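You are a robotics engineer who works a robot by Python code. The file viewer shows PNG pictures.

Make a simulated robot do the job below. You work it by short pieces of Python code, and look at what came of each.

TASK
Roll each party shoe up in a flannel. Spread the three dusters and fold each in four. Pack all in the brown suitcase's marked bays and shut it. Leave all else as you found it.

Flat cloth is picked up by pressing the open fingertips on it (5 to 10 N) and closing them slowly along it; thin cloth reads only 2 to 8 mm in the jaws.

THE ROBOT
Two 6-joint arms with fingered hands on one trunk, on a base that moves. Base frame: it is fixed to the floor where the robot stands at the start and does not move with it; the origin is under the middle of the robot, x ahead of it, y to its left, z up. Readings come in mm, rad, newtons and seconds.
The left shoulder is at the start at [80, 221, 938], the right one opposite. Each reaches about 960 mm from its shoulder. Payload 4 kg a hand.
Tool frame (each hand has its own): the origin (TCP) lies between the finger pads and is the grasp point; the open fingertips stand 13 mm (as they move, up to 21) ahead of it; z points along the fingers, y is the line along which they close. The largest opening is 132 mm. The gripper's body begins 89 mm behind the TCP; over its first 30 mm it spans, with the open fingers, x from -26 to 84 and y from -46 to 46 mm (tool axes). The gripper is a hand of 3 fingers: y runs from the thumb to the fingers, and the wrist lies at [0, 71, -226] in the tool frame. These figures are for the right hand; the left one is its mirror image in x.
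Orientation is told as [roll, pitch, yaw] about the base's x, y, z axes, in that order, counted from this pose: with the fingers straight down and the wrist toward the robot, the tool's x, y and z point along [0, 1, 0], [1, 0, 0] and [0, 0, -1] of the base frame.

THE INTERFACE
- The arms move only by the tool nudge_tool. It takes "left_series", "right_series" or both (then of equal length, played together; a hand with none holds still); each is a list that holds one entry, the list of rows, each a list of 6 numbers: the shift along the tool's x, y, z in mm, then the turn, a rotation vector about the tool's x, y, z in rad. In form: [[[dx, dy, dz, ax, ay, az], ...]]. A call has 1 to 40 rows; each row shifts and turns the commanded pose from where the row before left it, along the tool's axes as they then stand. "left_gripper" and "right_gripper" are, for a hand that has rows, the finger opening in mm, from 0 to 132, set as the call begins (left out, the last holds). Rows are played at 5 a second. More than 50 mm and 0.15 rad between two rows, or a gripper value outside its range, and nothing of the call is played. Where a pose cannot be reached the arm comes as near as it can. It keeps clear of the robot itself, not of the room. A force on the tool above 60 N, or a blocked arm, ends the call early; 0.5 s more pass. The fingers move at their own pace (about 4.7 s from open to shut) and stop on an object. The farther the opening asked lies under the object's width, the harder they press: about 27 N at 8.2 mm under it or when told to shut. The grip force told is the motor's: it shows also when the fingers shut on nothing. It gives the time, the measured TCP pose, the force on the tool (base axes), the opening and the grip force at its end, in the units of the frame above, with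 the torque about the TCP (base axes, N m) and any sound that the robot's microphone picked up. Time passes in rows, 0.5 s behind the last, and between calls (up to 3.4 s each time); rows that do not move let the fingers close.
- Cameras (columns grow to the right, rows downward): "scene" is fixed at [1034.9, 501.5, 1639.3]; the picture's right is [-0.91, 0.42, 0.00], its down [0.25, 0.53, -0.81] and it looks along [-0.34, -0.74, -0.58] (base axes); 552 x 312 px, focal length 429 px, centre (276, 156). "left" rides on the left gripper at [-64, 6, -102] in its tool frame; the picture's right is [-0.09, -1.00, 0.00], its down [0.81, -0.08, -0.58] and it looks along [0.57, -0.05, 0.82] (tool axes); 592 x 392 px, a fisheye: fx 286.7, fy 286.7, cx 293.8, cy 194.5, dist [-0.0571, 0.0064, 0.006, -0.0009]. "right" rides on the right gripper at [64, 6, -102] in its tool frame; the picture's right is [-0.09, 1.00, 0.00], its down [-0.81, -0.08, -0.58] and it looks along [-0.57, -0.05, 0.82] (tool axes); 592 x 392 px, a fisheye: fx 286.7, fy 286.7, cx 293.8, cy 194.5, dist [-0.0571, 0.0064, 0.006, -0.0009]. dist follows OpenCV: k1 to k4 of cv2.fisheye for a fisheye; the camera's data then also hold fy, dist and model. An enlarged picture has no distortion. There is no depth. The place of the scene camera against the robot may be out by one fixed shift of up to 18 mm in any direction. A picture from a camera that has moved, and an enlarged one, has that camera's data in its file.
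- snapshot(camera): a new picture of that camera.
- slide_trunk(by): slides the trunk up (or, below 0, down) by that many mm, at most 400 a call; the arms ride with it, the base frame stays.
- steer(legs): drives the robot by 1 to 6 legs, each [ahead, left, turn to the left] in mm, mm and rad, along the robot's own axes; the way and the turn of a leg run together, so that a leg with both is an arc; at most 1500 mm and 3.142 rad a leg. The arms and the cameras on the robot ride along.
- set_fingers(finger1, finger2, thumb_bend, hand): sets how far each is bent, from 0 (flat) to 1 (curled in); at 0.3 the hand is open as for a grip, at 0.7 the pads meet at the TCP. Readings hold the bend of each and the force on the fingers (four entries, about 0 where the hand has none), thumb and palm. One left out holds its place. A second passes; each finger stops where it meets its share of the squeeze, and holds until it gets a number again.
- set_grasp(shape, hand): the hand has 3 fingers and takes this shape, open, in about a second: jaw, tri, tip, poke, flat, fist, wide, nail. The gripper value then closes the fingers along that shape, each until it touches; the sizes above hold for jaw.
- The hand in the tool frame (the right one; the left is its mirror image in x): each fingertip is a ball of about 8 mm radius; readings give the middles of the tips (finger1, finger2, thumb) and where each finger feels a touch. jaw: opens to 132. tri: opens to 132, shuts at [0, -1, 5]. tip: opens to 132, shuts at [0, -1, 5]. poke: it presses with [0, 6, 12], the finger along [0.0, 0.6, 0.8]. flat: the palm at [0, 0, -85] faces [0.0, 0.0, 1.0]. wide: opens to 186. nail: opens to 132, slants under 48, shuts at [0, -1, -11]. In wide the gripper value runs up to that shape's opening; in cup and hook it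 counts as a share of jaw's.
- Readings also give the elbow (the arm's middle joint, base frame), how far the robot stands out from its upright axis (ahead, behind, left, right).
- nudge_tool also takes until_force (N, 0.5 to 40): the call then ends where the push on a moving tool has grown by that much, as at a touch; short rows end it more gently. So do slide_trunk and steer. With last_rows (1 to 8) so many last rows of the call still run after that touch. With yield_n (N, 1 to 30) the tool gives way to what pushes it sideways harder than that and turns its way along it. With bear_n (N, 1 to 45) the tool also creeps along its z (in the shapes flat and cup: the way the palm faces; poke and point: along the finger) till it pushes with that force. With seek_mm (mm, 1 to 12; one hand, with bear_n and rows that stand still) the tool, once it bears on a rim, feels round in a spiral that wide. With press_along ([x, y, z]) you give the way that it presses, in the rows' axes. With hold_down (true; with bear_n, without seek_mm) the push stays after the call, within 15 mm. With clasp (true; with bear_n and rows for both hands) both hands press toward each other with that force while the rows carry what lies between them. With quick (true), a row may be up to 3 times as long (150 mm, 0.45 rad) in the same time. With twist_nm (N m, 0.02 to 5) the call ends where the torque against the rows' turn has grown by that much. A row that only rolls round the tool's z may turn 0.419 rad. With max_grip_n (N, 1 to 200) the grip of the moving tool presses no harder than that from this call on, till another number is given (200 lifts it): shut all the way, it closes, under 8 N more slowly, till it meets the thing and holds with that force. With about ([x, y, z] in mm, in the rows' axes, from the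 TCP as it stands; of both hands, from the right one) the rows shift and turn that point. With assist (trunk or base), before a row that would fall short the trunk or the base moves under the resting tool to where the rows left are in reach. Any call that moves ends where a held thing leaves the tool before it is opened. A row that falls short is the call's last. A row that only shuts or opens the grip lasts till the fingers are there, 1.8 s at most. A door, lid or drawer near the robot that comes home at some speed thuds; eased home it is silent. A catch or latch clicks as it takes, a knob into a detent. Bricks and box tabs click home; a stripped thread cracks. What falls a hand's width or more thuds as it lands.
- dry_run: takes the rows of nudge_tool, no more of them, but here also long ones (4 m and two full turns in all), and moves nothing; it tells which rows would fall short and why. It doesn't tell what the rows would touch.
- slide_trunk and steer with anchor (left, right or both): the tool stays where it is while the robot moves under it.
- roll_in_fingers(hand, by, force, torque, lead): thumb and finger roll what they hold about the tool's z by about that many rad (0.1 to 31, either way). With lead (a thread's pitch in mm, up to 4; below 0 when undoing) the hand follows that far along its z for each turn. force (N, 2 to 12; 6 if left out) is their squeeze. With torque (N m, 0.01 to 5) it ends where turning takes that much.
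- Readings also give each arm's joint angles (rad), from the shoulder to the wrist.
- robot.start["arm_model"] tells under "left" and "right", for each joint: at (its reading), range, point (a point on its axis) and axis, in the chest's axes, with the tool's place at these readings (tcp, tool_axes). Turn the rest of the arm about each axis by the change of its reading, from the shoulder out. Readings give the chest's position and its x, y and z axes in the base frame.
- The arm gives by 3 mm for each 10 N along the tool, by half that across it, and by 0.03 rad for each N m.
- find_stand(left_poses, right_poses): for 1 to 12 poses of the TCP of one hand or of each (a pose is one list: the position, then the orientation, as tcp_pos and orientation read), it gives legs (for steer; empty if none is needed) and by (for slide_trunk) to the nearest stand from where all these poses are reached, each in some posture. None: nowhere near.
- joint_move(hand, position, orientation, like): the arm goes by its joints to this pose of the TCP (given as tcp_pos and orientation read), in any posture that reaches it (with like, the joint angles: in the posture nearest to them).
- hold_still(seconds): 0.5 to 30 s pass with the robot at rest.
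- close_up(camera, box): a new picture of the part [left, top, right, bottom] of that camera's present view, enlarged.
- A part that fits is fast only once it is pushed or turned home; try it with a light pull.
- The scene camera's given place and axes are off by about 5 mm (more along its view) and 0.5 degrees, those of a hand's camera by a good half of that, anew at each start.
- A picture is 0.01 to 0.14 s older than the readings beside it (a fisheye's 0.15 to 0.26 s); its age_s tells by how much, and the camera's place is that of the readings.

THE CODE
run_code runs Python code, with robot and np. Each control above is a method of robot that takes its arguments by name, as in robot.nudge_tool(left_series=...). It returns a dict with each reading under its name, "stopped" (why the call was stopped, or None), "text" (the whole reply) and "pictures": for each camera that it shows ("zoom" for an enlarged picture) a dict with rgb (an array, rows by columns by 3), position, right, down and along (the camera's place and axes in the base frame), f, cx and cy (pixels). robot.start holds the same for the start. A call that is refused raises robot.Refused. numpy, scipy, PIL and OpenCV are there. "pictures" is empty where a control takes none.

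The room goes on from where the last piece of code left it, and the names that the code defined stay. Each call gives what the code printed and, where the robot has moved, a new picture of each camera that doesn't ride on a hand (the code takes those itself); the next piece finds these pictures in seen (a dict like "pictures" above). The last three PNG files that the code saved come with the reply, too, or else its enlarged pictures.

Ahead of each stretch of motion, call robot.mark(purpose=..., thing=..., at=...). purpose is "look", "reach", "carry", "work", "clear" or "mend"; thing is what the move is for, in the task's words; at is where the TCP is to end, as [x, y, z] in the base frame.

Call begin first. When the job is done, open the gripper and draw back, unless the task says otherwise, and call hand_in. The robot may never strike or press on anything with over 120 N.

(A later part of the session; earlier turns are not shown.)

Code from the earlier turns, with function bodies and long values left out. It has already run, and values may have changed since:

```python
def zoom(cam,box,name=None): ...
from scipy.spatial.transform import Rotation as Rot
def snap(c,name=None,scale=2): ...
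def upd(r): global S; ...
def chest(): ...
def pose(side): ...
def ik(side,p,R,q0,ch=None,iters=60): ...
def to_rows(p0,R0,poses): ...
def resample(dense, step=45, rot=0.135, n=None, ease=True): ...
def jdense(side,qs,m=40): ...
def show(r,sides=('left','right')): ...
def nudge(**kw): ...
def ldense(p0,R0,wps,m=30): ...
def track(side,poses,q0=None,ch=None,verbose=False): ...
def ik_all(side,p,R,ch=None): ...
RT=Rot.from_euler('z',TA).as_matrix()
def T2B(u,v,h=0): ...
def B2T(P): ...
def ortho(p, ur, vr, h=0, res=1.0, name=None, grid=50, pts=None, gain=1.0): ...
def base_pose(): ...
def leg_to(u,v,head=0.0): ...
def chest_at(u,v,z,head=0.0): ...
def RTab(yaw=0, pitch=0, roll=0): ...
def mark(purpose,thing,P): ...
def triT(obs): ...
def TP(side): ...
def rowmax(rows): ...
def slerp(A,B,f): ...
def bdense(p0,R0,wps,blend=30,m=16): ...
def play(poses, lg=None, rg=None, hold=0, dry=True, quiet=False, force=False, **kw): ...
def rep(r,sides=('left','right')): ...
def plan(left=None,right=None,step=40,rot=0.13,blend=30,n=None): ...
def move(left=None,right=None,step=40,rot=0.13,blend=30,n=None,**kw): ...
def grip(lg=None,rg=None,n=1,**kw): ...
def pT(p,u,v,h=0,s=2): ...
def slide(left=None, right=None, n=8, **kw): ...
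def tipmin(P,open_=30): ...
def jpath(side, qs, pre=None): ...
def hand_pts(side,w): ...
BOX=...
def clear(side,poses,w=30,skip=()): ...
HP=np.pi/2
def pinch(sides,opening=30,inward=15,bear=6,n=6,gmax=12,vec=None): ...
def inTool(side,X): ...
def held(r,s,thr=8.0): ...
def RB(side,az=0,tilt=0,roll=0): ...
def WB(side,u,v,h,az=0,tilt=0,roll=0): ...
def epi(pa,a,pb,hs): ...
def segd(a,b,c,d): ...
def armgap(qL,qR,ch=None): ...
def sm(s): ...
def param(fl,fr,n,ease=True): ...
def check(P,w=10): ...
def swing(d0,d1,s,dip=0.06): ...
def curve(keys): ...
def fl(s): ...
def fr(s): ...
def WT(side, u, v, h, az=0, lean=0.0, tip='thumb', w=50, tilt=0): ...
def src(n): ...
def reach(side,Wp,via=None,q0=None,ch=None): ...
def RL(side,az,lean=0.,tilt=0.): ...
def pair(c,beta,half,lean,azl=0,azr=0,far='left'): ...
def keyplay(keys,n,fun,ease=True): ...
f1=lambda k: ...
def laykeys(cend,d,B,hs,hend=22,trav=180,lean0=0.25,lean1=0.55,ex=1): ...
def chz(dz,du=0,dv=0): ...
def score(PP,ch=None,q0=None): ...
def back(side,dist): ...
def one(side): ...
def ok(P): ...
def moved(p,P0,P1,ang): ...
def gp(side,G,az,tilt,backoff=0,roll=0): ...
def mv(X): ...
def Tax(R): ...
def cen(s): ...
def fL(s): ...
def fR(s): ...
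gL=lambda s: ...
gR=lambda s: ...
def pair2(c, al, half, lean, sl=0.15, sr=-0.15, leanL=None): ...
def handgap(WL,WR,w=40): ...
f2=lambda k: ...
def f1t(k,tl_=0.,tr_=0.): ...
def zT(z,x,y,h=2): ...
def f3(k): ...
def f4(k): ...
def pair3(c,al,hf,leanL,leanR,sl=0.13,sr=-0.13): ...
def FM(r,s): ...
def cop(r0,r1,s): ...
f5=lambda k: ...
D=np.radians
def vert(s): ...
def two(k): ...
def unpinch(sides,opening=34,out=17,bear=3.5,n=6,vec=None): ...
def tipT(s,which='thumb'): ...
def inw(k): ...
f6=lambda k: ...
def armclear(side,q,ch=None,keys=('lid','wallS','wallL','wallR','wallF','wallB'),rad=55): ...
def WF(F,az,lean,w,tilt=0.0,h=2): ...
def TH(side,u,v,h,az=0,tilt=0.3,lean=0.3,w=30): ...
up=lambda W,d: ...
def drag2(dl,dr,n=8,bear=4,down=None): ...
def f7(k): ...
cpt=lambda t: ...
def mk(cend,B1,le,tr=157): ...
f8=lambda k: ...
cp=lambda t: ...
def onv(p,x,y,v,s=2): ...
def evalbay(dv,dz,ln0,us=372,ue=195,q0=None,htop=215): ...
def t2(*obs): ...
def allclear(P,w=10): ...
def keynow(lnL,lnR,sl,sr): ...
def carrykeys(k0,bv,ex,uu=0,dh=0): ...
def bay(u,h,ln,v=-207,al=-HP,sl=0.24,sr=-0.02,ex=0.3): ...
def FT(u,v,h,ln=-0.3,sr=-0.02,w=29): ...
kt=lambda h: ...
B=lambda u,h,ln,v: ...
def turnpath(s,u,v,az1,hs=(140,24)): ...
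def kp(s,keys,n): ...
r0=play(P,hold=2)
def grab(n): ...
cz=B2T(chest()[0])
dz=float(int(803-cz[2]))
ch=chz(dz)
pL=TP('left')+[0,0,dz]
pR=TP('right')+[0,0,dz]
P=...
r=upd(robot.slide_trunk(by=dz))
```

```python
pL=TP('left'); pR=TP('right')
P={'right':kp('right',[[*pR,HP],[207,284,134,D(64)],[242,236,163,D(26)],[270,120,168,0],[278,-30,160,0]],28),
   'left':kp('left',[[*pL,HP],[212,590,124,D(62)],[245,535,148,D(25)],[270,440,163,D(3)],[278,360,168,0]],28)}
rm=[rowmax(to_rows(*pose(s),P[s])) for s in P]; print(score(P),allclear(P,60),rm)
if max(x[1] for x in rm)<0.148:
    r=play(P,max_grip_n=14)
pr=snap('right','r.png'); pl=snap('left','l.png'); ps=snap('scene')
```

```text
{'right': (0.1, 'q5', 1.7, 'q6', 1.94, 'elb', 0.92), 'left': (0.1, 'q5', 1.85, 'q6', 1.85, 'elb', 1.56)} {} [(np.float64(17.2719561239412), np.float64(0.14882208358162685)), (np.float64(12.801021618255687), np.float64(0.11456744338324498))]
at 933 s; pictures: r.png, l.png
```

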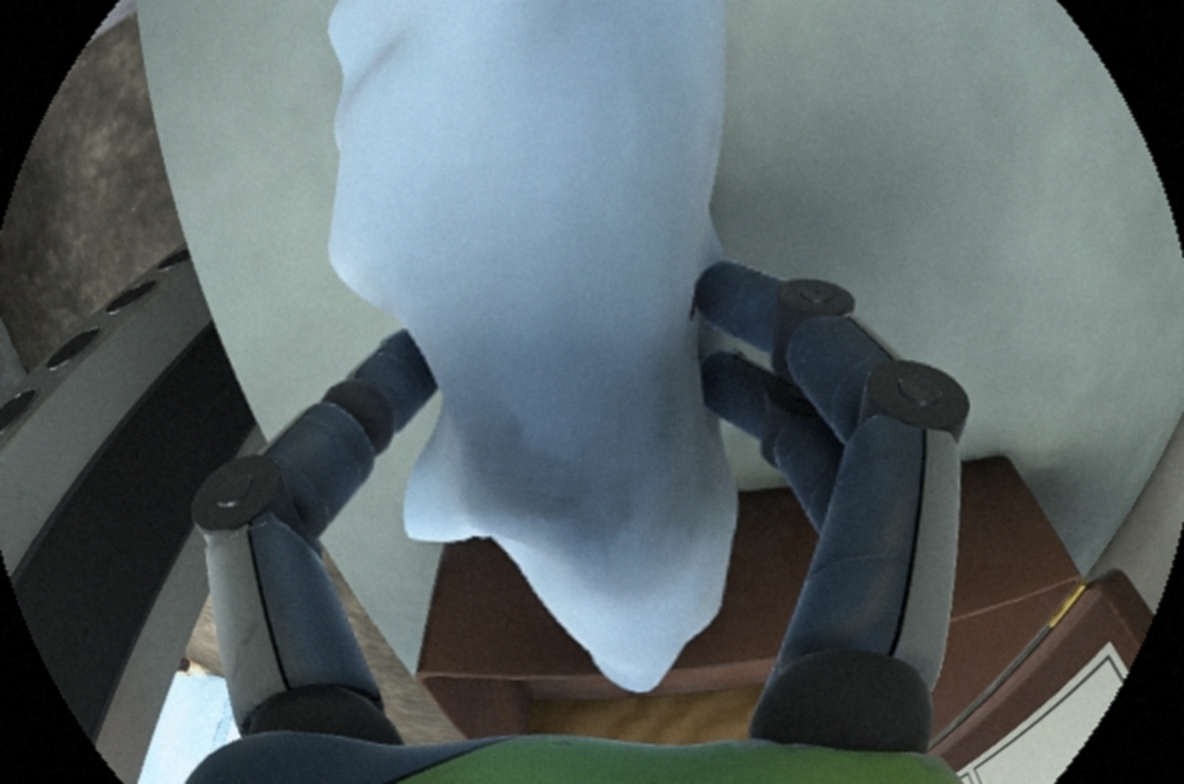

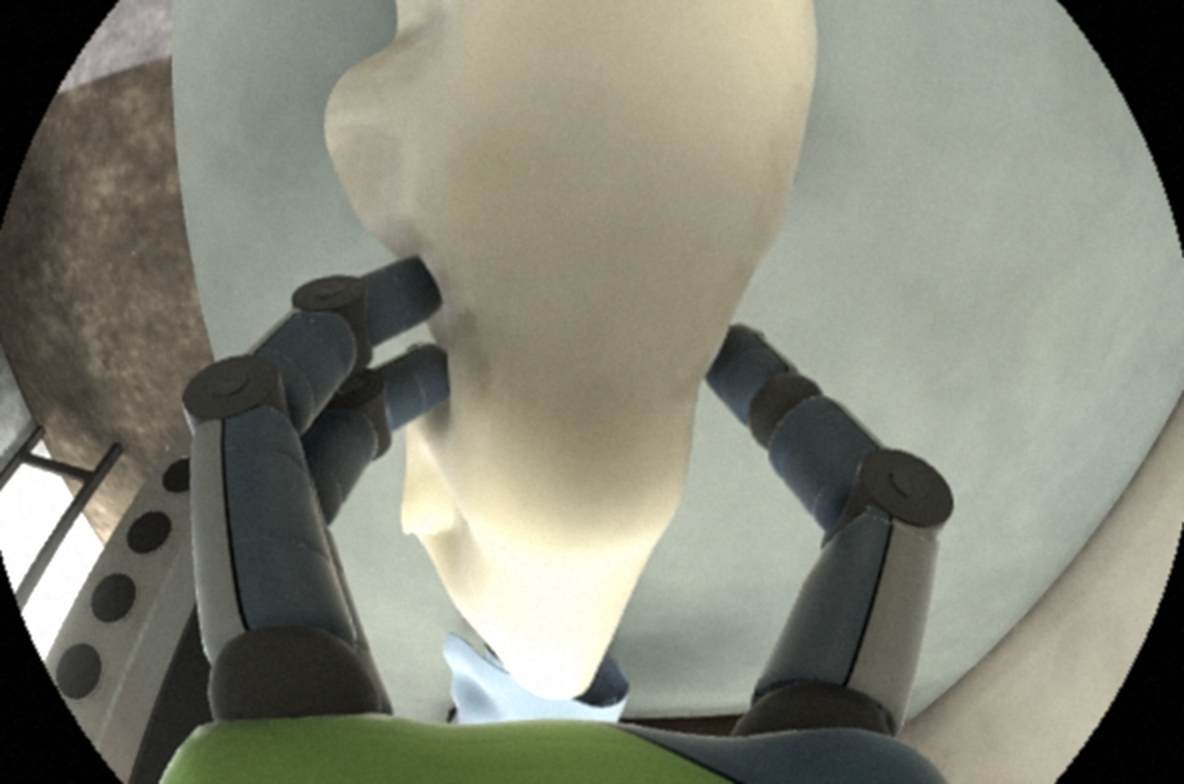

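```python
P={'right':kp('right',[[*pR,HP],[207,284,136,D(72)],[242,232,165,D(32)],[270,120,168,D(2)],[278,-30,160,0]],26),
   'left':kp('left',[[*pL,HP],[212,590,124,D(66)],[245,535,148,D(28)],[270,440,163,D(3)],[278,360,168,0]],26)}
rm=[rowmax(to_rows(*pose(s),P[s])) for s in P]; print(score(P),allclear(P,60),rm)
if max(x[1] for x in rm)<0.148:
    r=play(P)
pr=snap('right','r.png'); pl=snap('left'); zz=zoom('scene',[180,150,400,312],'z1.png')
```

```text
{'right': (0.1, 'q5', 1.72, 'q6', 1.9, 'elb', 0.92), 'left': (0.1, 'q5', 1.85, 'q6', 1.86, 'elb', 1.57)} {} [(np.float64(18.523462748485496), np.float64(0.16799465812021175)), (np.float64(13.786108756869478), np.float64(0.12486795484031368))]
at 933 s; pictures: r.png, z1.png
```

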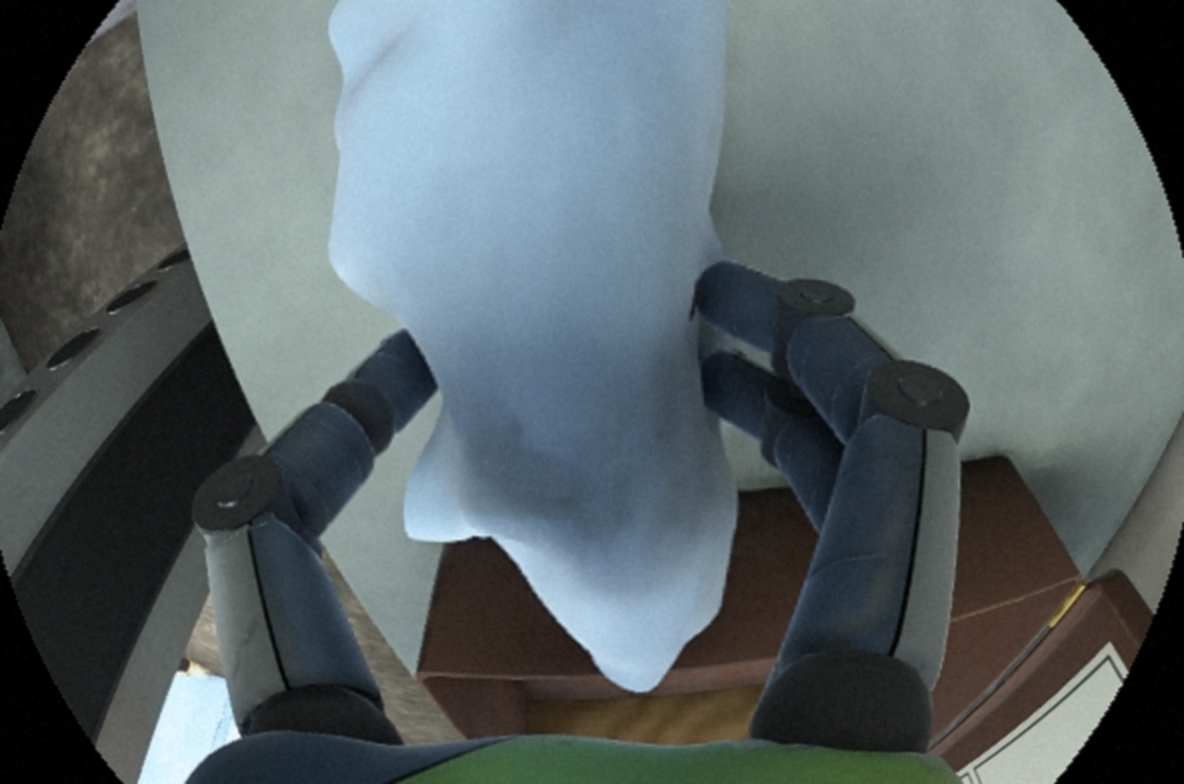

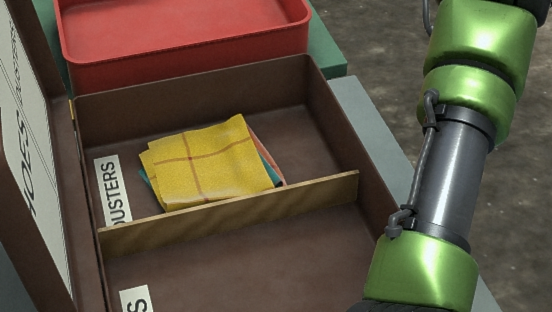

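```python
P={'right':kp('right',[[*pR,HP],[207,284,136,D(70)],[242,232,165,D(42)],[270,120,168,D(8)],[278,-30,160,0]],26),
   'left':kp('left',[[*pL,HP],[212,590,124,D(68)],[245,535,148,D(32)],[270,440,163,D(5)],[278,360,168,0]],26)}
rm=[rowmax(to_rows(*pose(s),P[s])) for s in P]; print(score(P),allclear(P,60),rm)
if max(x[1] for x in rm)<0.148:
    r=play(P)
    pr=snap('right','r.png'); pl=snap('left'); zz=zoom('scene',[180,150,400,312],'z1.png')
```

```text
{'right': (0.1, 'q5', 1.71, 'q6', 1.79, 'elb', 0.92), 'left': (0.1, 'q5', 1.82, 'q6', 1.86, 'elb', 1.57)} {} [(np.float64(18.523462748485496), np.float64(0.11098066919063126)), (np.float64(13.786108756869478), np.float64(0.11636036383380825))]
t 939.1 stopped: None
  right T [278.5 -30.2 159.9] yaw,pitch,roll [-1.57  0.    0.  ] F_T [ 0.2  0.  -1.1] w 57.8 gf 12.0 ff [0.1, 0.0, 0.1, 0.0, 0.1] q [ 0.02 -0.15  1.71  0.7  -1.58  1.55]
  left T [276.9 358.2 168.8] yaw,pitch,roll [ 1.57  0.   -0.  ] F_T [ 1.   1.1 -2.9] w 58.0 gf 11.7 ff [0.0, 0.0, 0.0, 0.0, 0.0] q [ 0.26 -0.13  1.72  0.69 -1.75  1.39]
at 939 s; pictures: scene, r.png, z1.png
```

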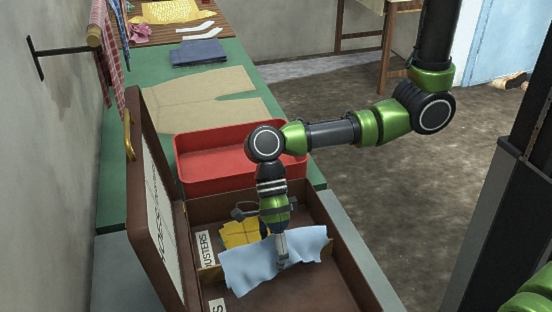

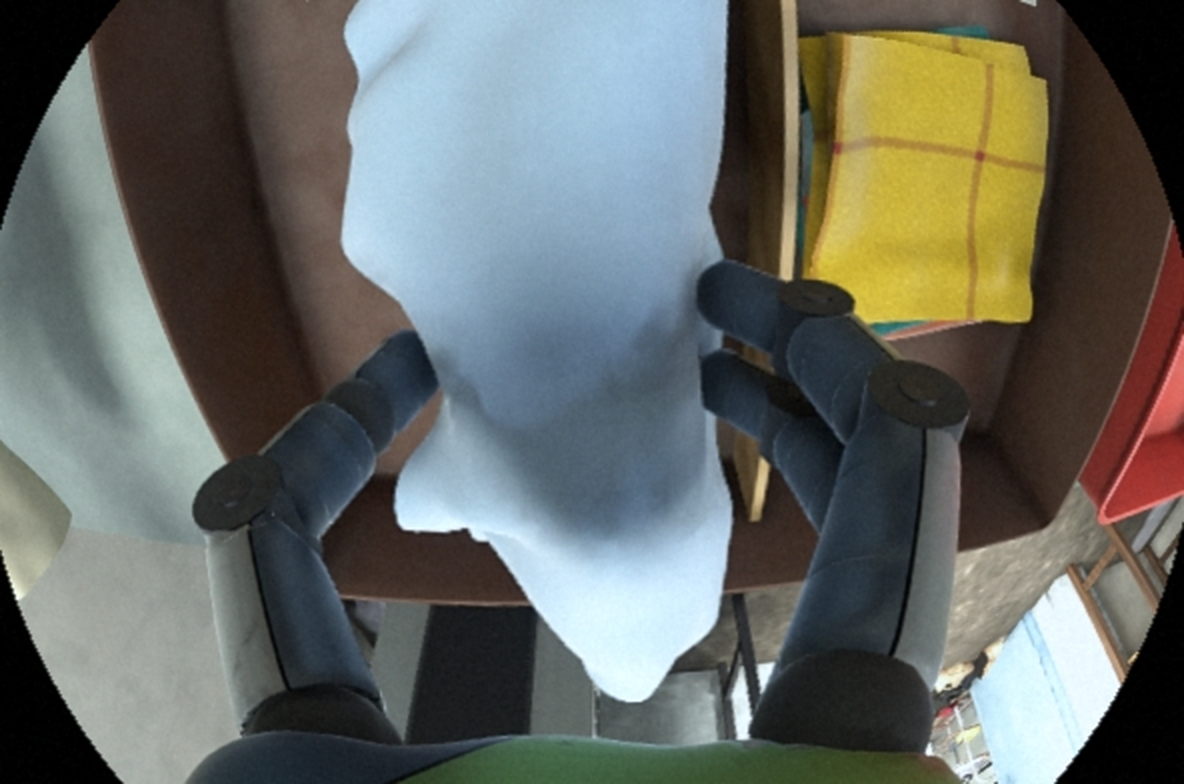

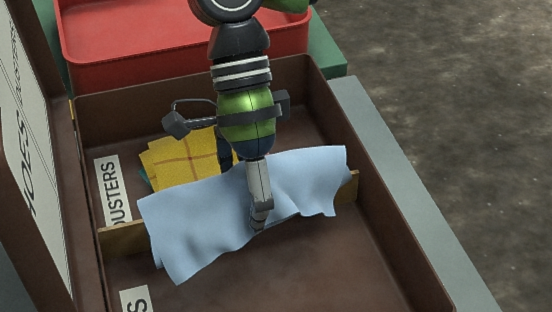

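```python
print('left rim',[pT(pr,x,y,104).tolist() for x,y in ((92,50),(135,250),(222,445))],'floor',[pT(pr,x,y,5).tolist() for x,y in ((228,20),(265,230),(315,385))])
print('div',[pT(pr,x,y,66).tolist() for x,y in ((781,10),(795,10),(780,270),(793,270),(750,518),(759,518))])
print('front rim',[pT(pr,x,y,104).tolist() for x,y in ((400,599),(760,587))])
print('roll ends',onv(zz,137,200,-30,1),onv(zz,346,147,-30,1),onv(zz,176,285,15,1),onv(zz,335,215,0,1))
for v in (-30,-36,-42): print(v,allclear({'right':[(T2B(280,v,h),RL('right',0)) for h in (31,45)]},80))
```

```text
left rim [[394.0, 137.5, 104.0], [310.4, 140.4, 104.0], [214.5, 138.6, 104.0]] floor [[398.7, 137.5, 5.0], [278.9, 142.0, 5.0], [178.4, 143.6, 5.0]]
div [[353.9, -102.4, 66.0], [354.4, -107.6, 66.0], [253.2, -102.2, 66.0], [253.1, -107.6, 66.0], [113.2, -101.3, 66.0], [112.4, -106.4, 66.0]]
front rim [[105.3, 84.1, 104.0], [102.4, -100.8, 104.0]]
roll ends [392.3 -30.  186.7] [155.6 -30.  198.6] [365.   15.   90.1] [175.6   0.  125.3]
-30 {'r:div': 5.5}
-36 {'r:div': -0.3}
-42 {'r:div': -5.6}
at 939 s; pictures: none, as the robot has not moved
```

```python
BOX['div']=((105,450),(-113,-106),(0,59))
kr=[[*TP('right'),0],[280,-46,115,0],[280,-56,78,0],[280,-50,56,0],[280,-40,41,0]]
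P={'right':kp('right',kr,12)}; print(allclear(P,60),ok(P))
mark('carry','blue flannel roll into the SHOES bay',T2B(280,-35,32))
r0=play(P)
r=move(right=[(T2B(280,-35,30),RL('right',0))],step=3,until_force=3)
pr=snap('right','r.png'); zz=zoom('scene',[190,225,340,312],'z1.png')
```

```text
{'r:div': 2.1} (True, 'every row is in reach')
t 941.9 stopped: None
  right T [280.2 -40.2  41.3] yaw,pitch,roll [-1.57 -0.   -0.01] F_T [ 0.   0.  -0.7] w 57.8 gf 11.9 ff [0.0, 0.1, 0.0, 0.0, 0.0] q [ 0.04 -0.05  1.26  0.72 -1.32  1.29]
t 943.5 stopped: stopped in row 6 (right hand): the force on the tool changed by as much as was asked; the commanded pose now lies on the row's line, as far along as the tool got
  right T [280.9 -37.3  35.2] yaw,pitch,roll [-1.57 -0.01 -0.  ] F_T [-0.1 -0.  -0.3] w 58.0 gf 12.2 ff [0.0, 0.1, 0.0, 0.0, 0.0] q [ 0.04 -0.04  1.23  0.73 -1.3   1.28]
  > stopped in row 6 (right hand): the force on the tool changed by as much as was asked; the commanded pose now lies on the row's line, as far along as the tool got
at 944 s; pictures: scene, r.png, z1.png
```

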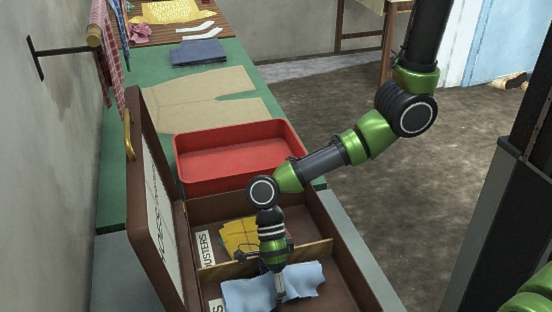

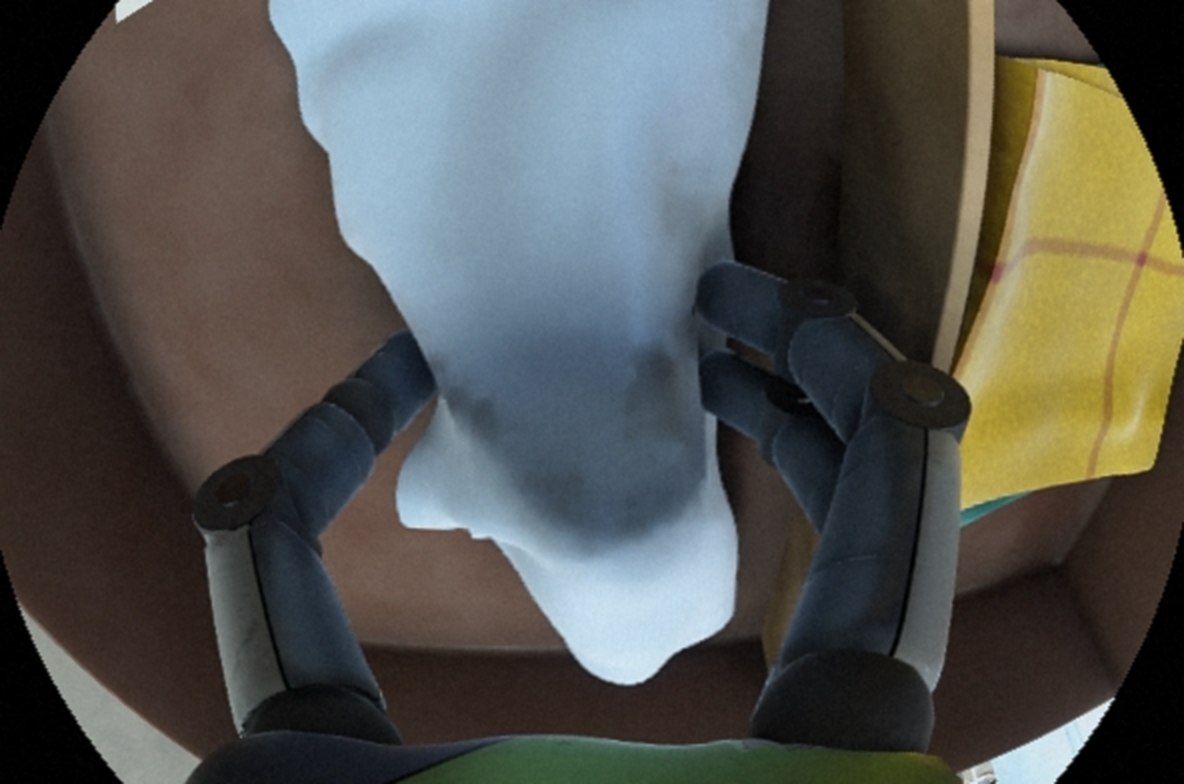

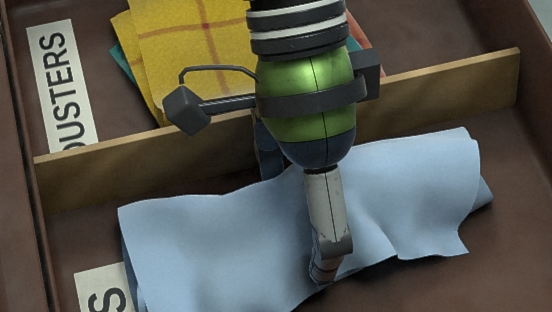

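```python
r=slide(right=(0,0.5,-2),n=2)
mark('clear','blue flannel roll',T2B(270,-250,190))
p0,R0=pose('right')
P={'right':[(p0+RT@np.array(d,float),R0) for d in ((0,0,0),(0,1,0),(0,2.5,0),(0,4.5,0),(0,6,1),(0,7,3))]}
r=play(P,rg=88)
pr=snap('right','r.png')
r=move(right=[up(pose('right'),85)],step=16)
zz=zoom('scene',[190,225,340,312],'z1.png'); pr2=snap('right','r2.png')
```

```text
t 944.8 stopped: None
  right T [281.  -37.   34.7] yaw,pitch,roll [-1.58  0.    0.  ] F_T [-0.7 -0.9  2.9] w 58.0 gf 11.9 ff [0.1, 0.0, 0.0, 0.0, 0.0] q [ 0.04 -0.04  1.22  0.73 -1.3   1.29]
t 948.1 stopped: None
  right T [280.4 -29.7  36.1] yaw,pitch,roll [-1.58  0.    0.  ] F_T [ 0.1 -0.5  0.3] w 88.7 gf 0.1 ff [0.0, 0.0, 0.0, 0.0, 0.0] q [ 0.02 -0.04  1.23  0.74 -1.29  1.31]
t 949.9 stopped: None
  right T [279.8 -29.9 121.3] yaw,pitch,roll [-1.58  0.    0.  ] F_T [-0.1 -0.1  0.1] w 88.7 gf 0.1 ff [0.0, 0.0, 0.0, 0.0, 0.0] q [ 0.02 -0.13  1.58  0.7  -1.49  1.48]
at 950 s; pictures: scene, r.png, z1.png, r2.png
```

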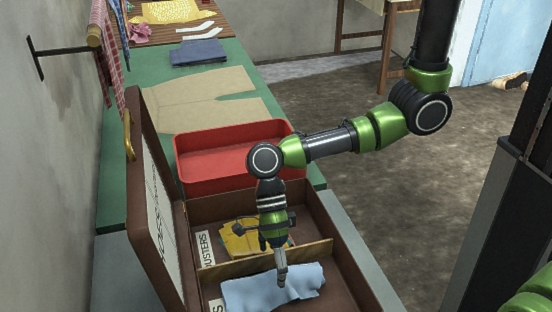

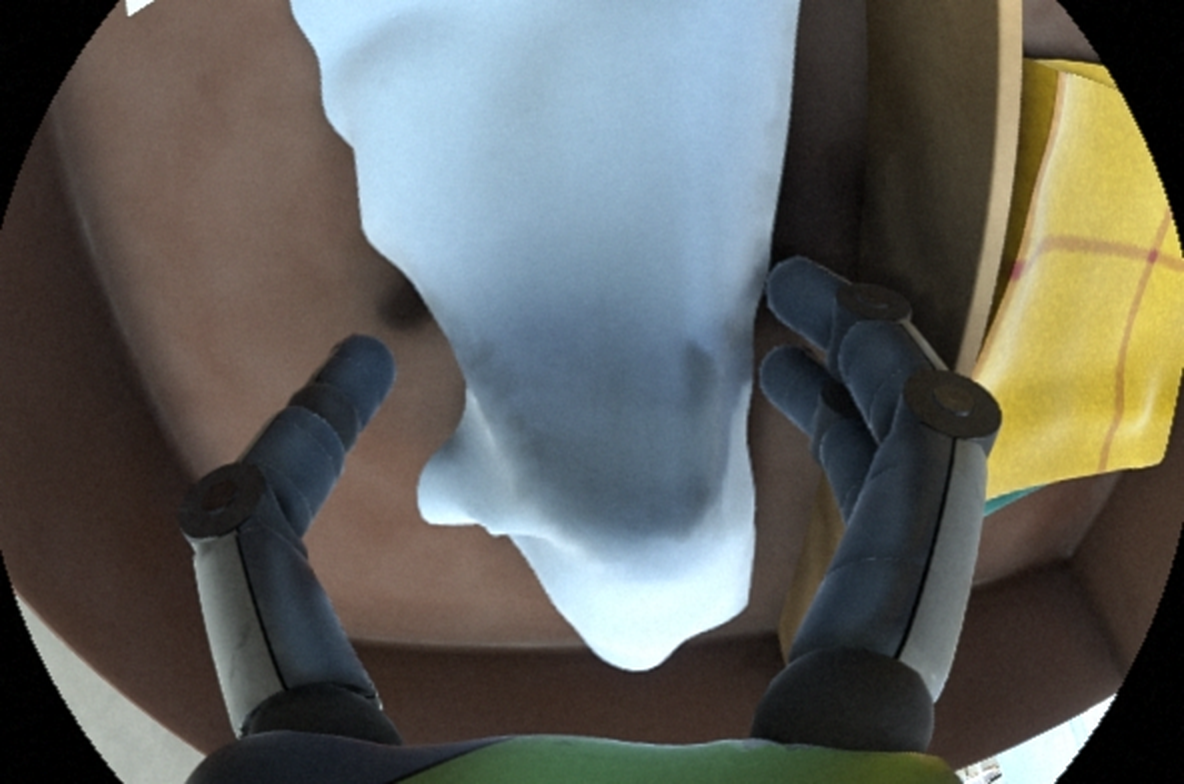

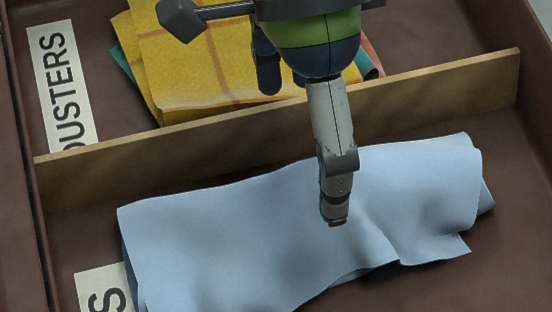

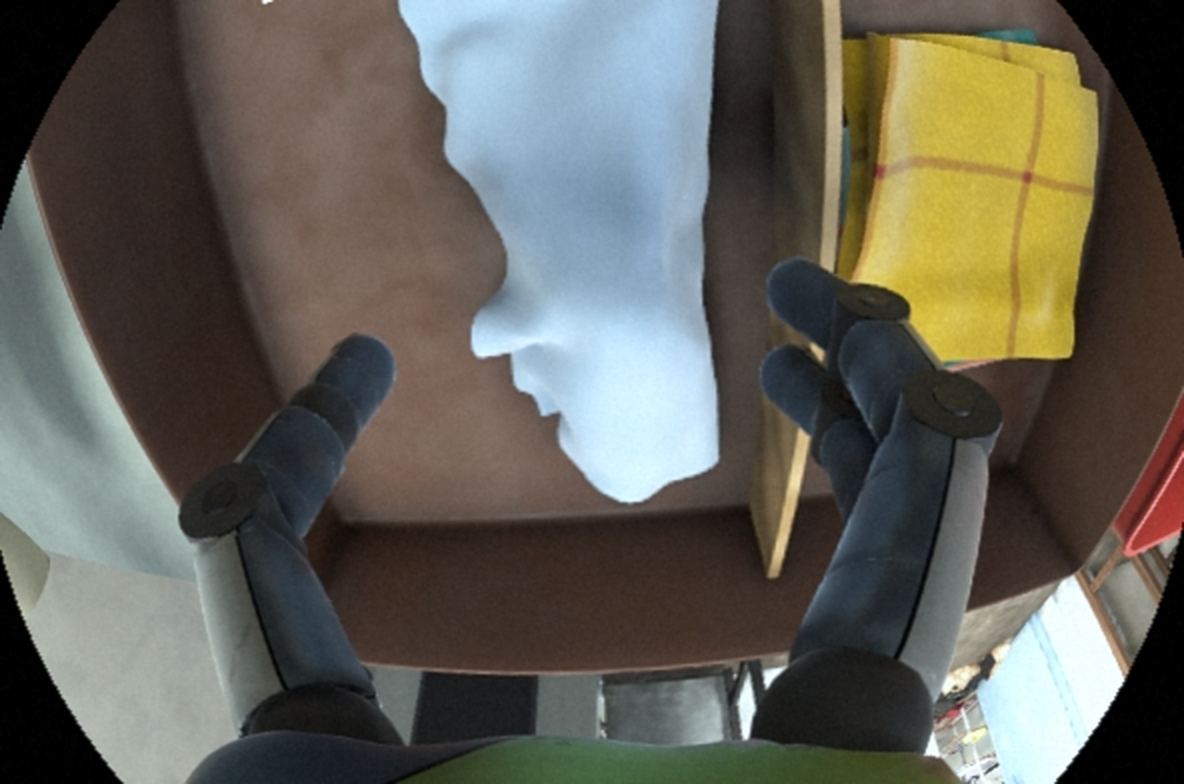

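```python
ortho(pr2,(100,400),(-130,160),h=15,res=0.5,name='o1.png',grid=25)
print('handle',[onv(ps,x,y,v).tolist() for (x,y,v) in ((258,222,-150),(263,318,-20),(251,228,-150),(254,295,-20))])
kl=[[*TP('left'),0],[280,220,168,0],[281,100,164,0],[281,52,140,0]]
kr=[[*TP('right'),0,0],[285,-70,200,D(12),0.06],[320,-130,380,D(50),0.35],[385,-110,520,D(82),0.7],[405,-95,560,HP,0.785]]
Pr=kp('right',kr,24); Pl=kp('left',kl,18); P={'left':[pose('left')]*6+Pl,'right':Pr}
print(score(P),allclear(P,88),ok(P),[rowmax(to_rows(*pose(s),P[s])) for s in P],min(handgap(a,b,80) for a,b in zip(P['left'],P['right'])))
check(P,60)
```

```text
handle [[510.2, -150.0, 473.9], [511.3, -20.0, 457.6], [517.3, -150.0, 468.8], [513.7, -20.0, 480.3]]
{'left': (0.0, 'q5', 1.75, 'q6', 2.01, 'elb', 1.44), 'right': (346.8, 'q5', 2.01, 'q6', 1.47, 'elb', 1.6)} {} (False, 'right hand would fall short: row 8, 9, 10, 11, 12, 13, 14, 15, 16, 17, 18, 19, 20, 21, 23 (row 8: joint 5 at its end (1 is at the shoulder); short by ') [(np.float64(22.009822973153973), np.float64(0.005194005125781006)), (np.float64(25.42546687356197), np.float64(0.10464856574030286))] 215.0
left ik 0.0 end q [-0.6   0.05  1.44  0.63 -1.13  2.01] {} rowmax [22.01   0.005]
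right ik 346.8 end q [-0.    0.42  2.57  0.   -2.01  0.  ] {} rowmax [25.425  0.105]
armgap 282.0
right hand would fall short: row 8, 9, 10, 11, 12, 13, 14, 15, 16, 17, 18, 19, 20, 21, 23 (row 8: joint 5 at its end (1 is at the shoulder); short by 13.0 mm and 0.035 rad; no clear posture reaches the last pose from here; with assist the robot looks for a place from which the rows are in reach)
at 950 s; pictures: scene, o1.png
```

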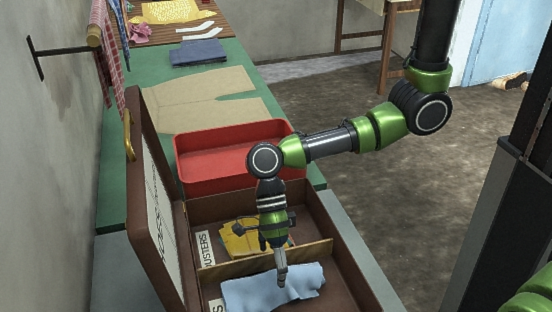

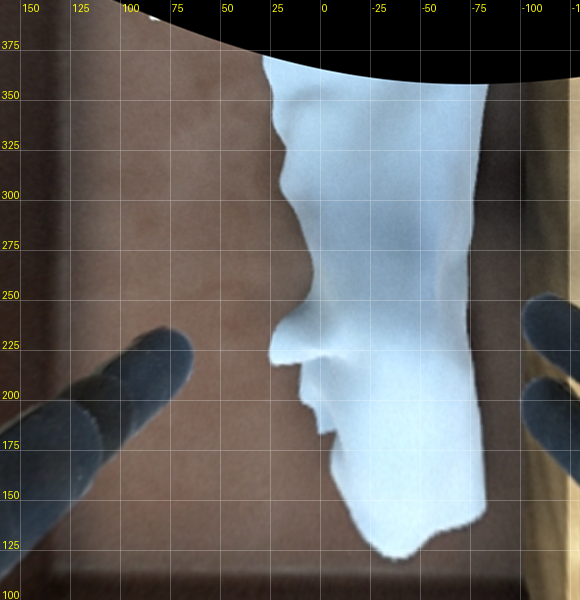

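```python
for ln in (1.0,1.15,1.3):
    Wp=(T2B(410,-90,470+95/np.tan(ln)),RL('right',HP,ln))
    R0=pose('right')[1]; sl_=lambda t: R0@Rot.from_rotvec(t*Rot.from_matrix(R0.T@Wp[1]).as_rotvec()).as_matrix()
    Pr=plan(right=[(T2B(295,-70,195),sl_(0.22)),(T2B(345,-115,330),sl_(0.68)),Wp],n=24)['right']
    n=len(Pr); Pl=kp('left',kl,n-6); P={'left':[pose('left')]*6+Pl,'right':Pr}
    print(ln,n,score(P),allclear(P,88),ok(P),min(handgap(a,b,80) for a,b in zip(P['left'],P['right'])))
```

```text
1.0 24 {'left': (0.0, 'q5', 1.75, 'q6', 2.01, 'elb', 1.44), 'right': (125.2, 'q5', 2.01, 'q6', 1.46, 'elb', 1.6)} {} (False, 'right hand would fall short: row 18, 19, 20, 21, 22, 23 (row 18: joint 5 at its end (1 is at the shoulder); short by 19.0 mm and 0.035 rad; no clear p') 166.5
1.15 24 {'left': (0.0, 'q5', 1.75, 'q6', 2.01, 'elb', 1.44), 'right': (0.2, 'q5', 2.01, 'q6', 1.47, 'elb', 1.6)} {} (True, 'every row is in reach') 148.5
1.3 24 {'left': (0.0, 'q5', 1.75, 'q6', 2.01, 'elb', 1.44), 'right': (0.1, 'q5', 1.69, 'q6', 1.47, 'elb', 1.61)} {} (True, 'every row is in reach') 133.4
at 950 s; pictures: scene
```

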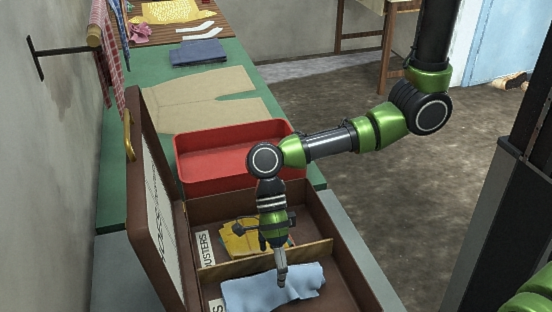

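```python
ln=1.25
Wp=(T2B(410,-90,470+95/np.tan(ln)),RL('right',HP,ln)); R0=pose('right')[1]
sl_=lambda t: R0@Rot.from_rotvec(t*Rot.from_matrix(R0.T@Wp[1]).as_rotvec()).as_matrix()
Pr=plan(right=[(T2B(295,-70,195),sl_(0.22)),(T2B(345,-115,330),sl_(0.68)),Wp],n=24)['right']
P={'left':[pose('left')]*5+kp('left',kl,len(Pr)-5),'right':Pr}; check(P,60)
mark('carry','cream flannel roll to the SHOES bay',T2B(281,57,35))
r=play(P,rg=55)
pl=snap('left','l.png'); pr=snap('right','r.png'); zz=zoom('scene',[190,225,340,312],'z1.png')
```

```text
left ik 0.0 end q [-0.6   0.05  1.44  0.63 -1.13  2.01] {} rowmax [20.796  0.005]
right ik 0.1 end q [-0.02 -0.12  2.47 -0.01 -1.8   0.01] {} rowmax [25.158  0.084]
armgap 275.0
every row is in reach
t 955.9 stopped: None
  left T [280.9  51.9 139.7] yaw,pitch,roll [ 1.57  0.   -0.  ] F_T [ 1.4  0.4 -3.2] w 58.0 gf 12.3 ff [0.0, 0.0, 0.1, 0.0, 0.0] q [-0.6   0.05  1.45  0.63 -1.13  2.01]
  right T [408.9 -91.1 502.1] yaw,pitch,roll [-0.   -1.26  0.  ] F_T [-0.1 -1.  -0.3] w 55.1 gf 0.0 ff [0.0, 0.0, 0.0, 0.1, 0.1] q [-0.02 -0.13  2.48 -0.   -1.8   0.01]
at 956 s; pictures: scene, l.png, r.png, z1.png
```

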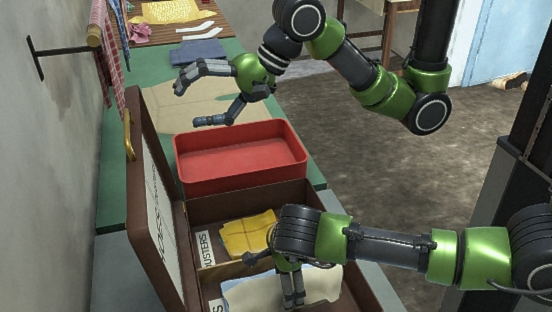

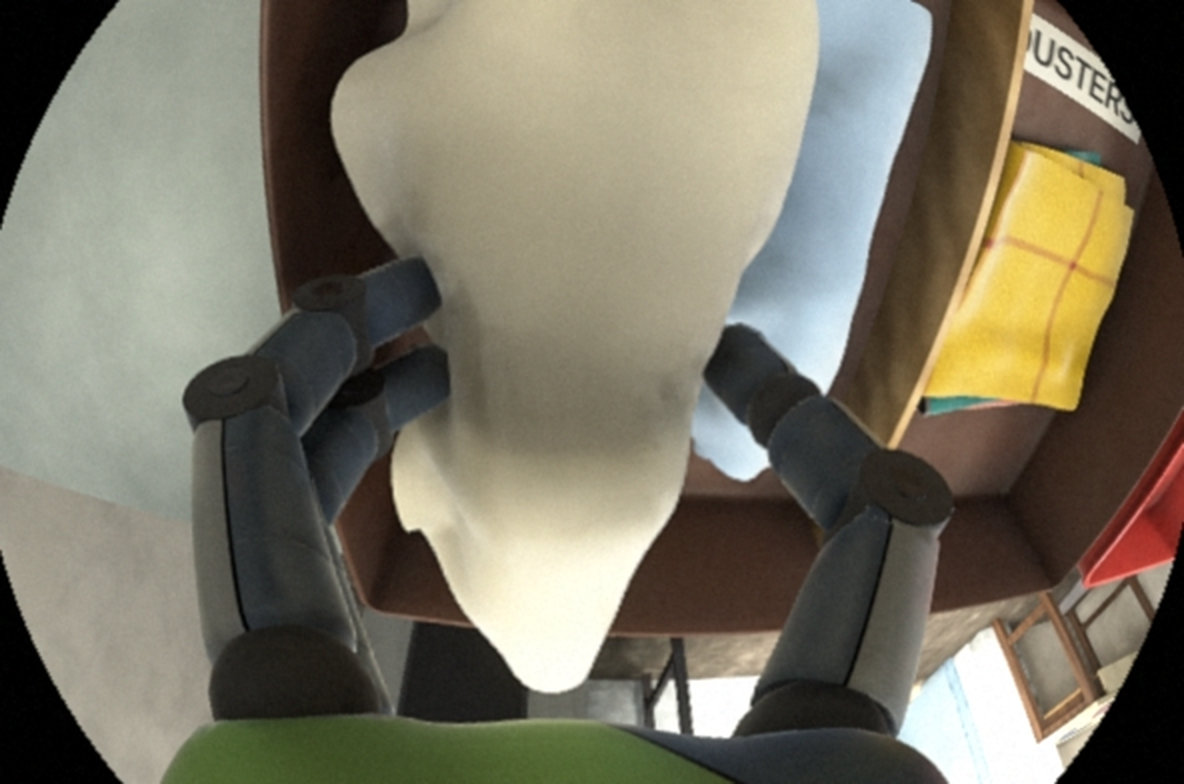

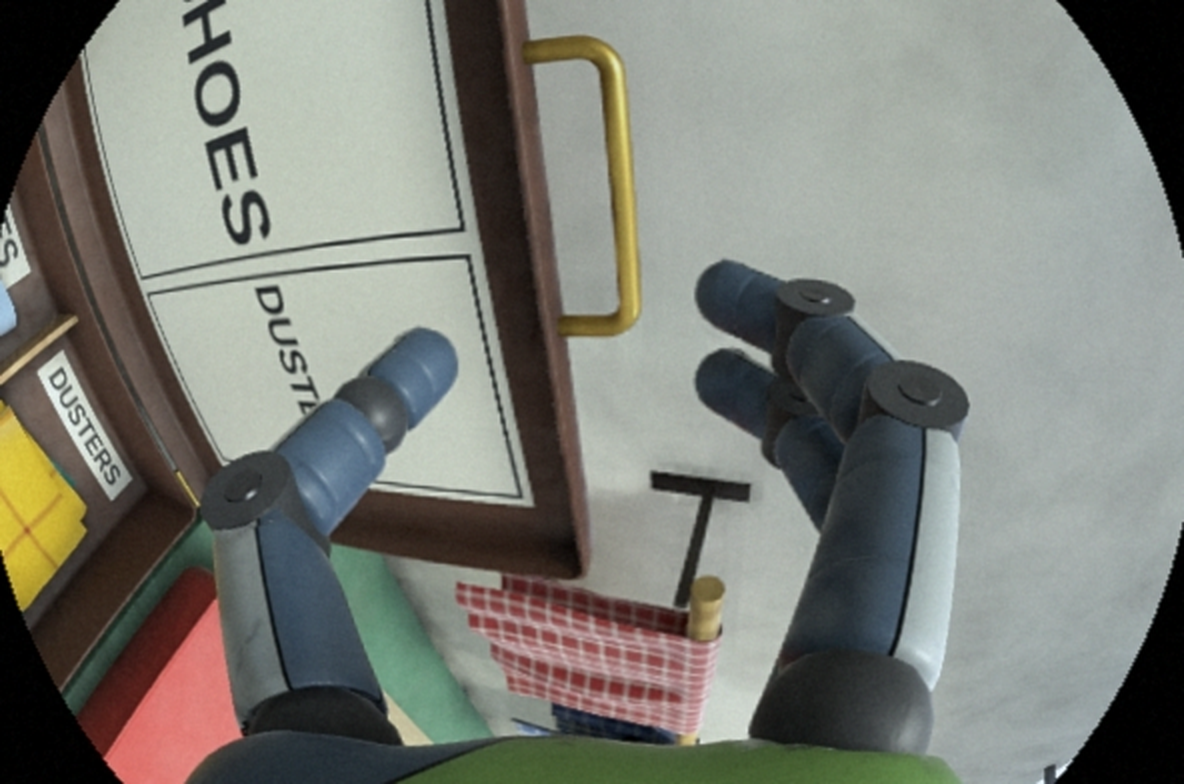

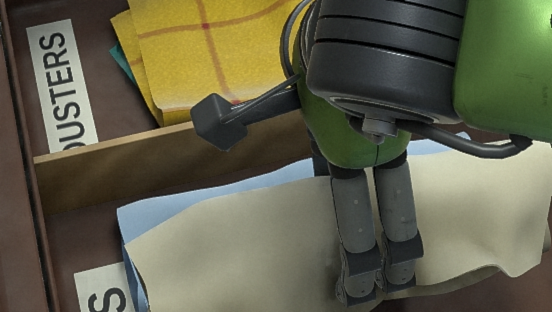

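```python
prH=pr
print('left rim',[pT(pl,x,y,104).tolist() for x,y in ((268,20),(278,260),(345,530))],'heel end',pT(pl,555,692,165),onv(zz,124,248,30,1),'front rim',pT(pl,690,634,104))
kl2=[[*TP('left'),0],[283,50,100,0],[283,50,70,0],[283,54,54,0],[283,59,43,0]]
P={'left':kp('left',kl2,10)}; print(allclear(P,60),ok(P))
mark('carry','cream flannel roll into the SHOES bay',T2B(283,60,34))
r0=play(P)
r=move(left=[(T2B(283,62,31),RL('left',0))],step=3,until_force=3.5)
pl=snap('left','l.png')
```

```text
left rim [[356.0, 140.8, 104.0], [285.7, 141.7, 104.0], [170.8, 139.2, 104.0]] heel end [172.9  52.1 165. ] [397.4  30.  134.7] front rim [110.1 -13.7 104. ]
{'l:wallL': 7.0} (True, 'every row is in reach')
t 958.2 stopped: None
  left T [283.6  60.   43.8] yaw,pitch,roll [ 1.56 -0.    0.  ] F_T [ 1.3  0.2 -2.2] w 58.0 gf 12.0 ff [0.0, 0.1, 0.1, 0.0, 0.0] q [-0.58  0.14  1.03  0.75 -0.9   1.75]
t 960.1 stopped: stopped in row 6 (left hand): the force on the tool changed by as much as was asked; the commanded pose now lies on the row's line, as far along as the tool got
  left T [283.8  61.2  35.2] yaw,pitch,roll [ 1.57 -0.01  0.01] F_T [ 0.7  0.4 -1.1] w 58.0 gf 12.0 ff [0.0, 0.0, 0.0, 0.0, 0.1] q [-0.58  0.15  0.99  0.76 -0.87  1.73]
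  > stopped in row 6 (left hand): the force on the tool changed by as much as was asked; the commanded pose now lies on the row's line, as far along as the tool got
at 960 s; pictures: scene, l.png
```

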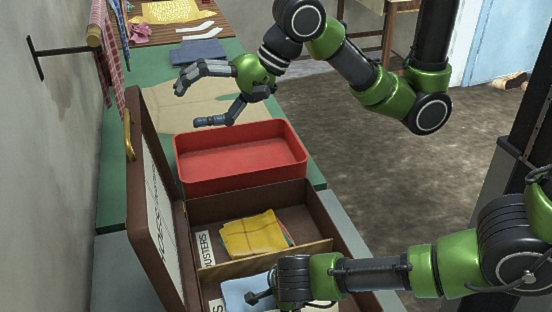

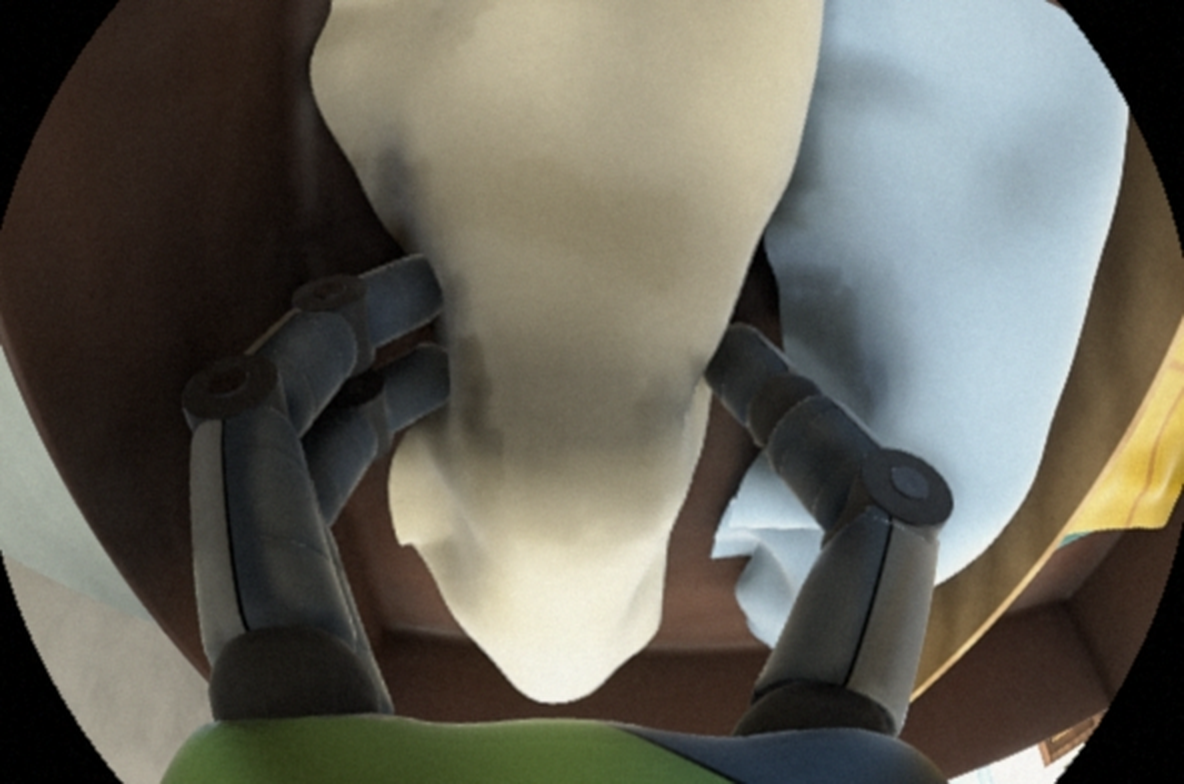

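```python
mark('clear','cream flannel roll',T2B(283,61,200))
r=grip(lg=80,n=5)
r=move(left=[up(pose('left'),90),(T2B(300,75,215),RL('left',0))],step=20,blend=20)
pl=snap('left','l.png'); zz=zoom('scene',[175,180,385,312],'z1.png'); ortho(pl,(90,470),(-330,170),h=30,res=0.6,name='o1.png',grid=50);
```

```text
t 961.8 stopped: None
  left T [283.3  60.9  34.9] yaw,pitch,roll [ 1.57 -0.   -0.  ] F_T [ 0.7  0.5 -1.1] w 79.2 gf 0.0 ff [0.1, 0.0, 0.0, 0.0, 0.0] q [-0.58  0.15  0.99  0.78 -0.87  1.72]
  > left_mean force: [0.96, 0.28, -1.14]
  > right_mean force: [-0.11, -1.06, -0.46]
t 964.7 stopped: None
  left T [299.6  74.8 215.4] yaw,pitch,roll [1.57 0.   0.01] F_T [ 1.2  0.6 -1.6] w 79.2 gf 0.0 ff [0.0, 0.1, 0.0, 0.0, 0.0] q [-0.53  0.04  1.67  0.6  -1.36  2.09]
at 965 s; pictures: scene, l.png, z1.png, o1.png
```

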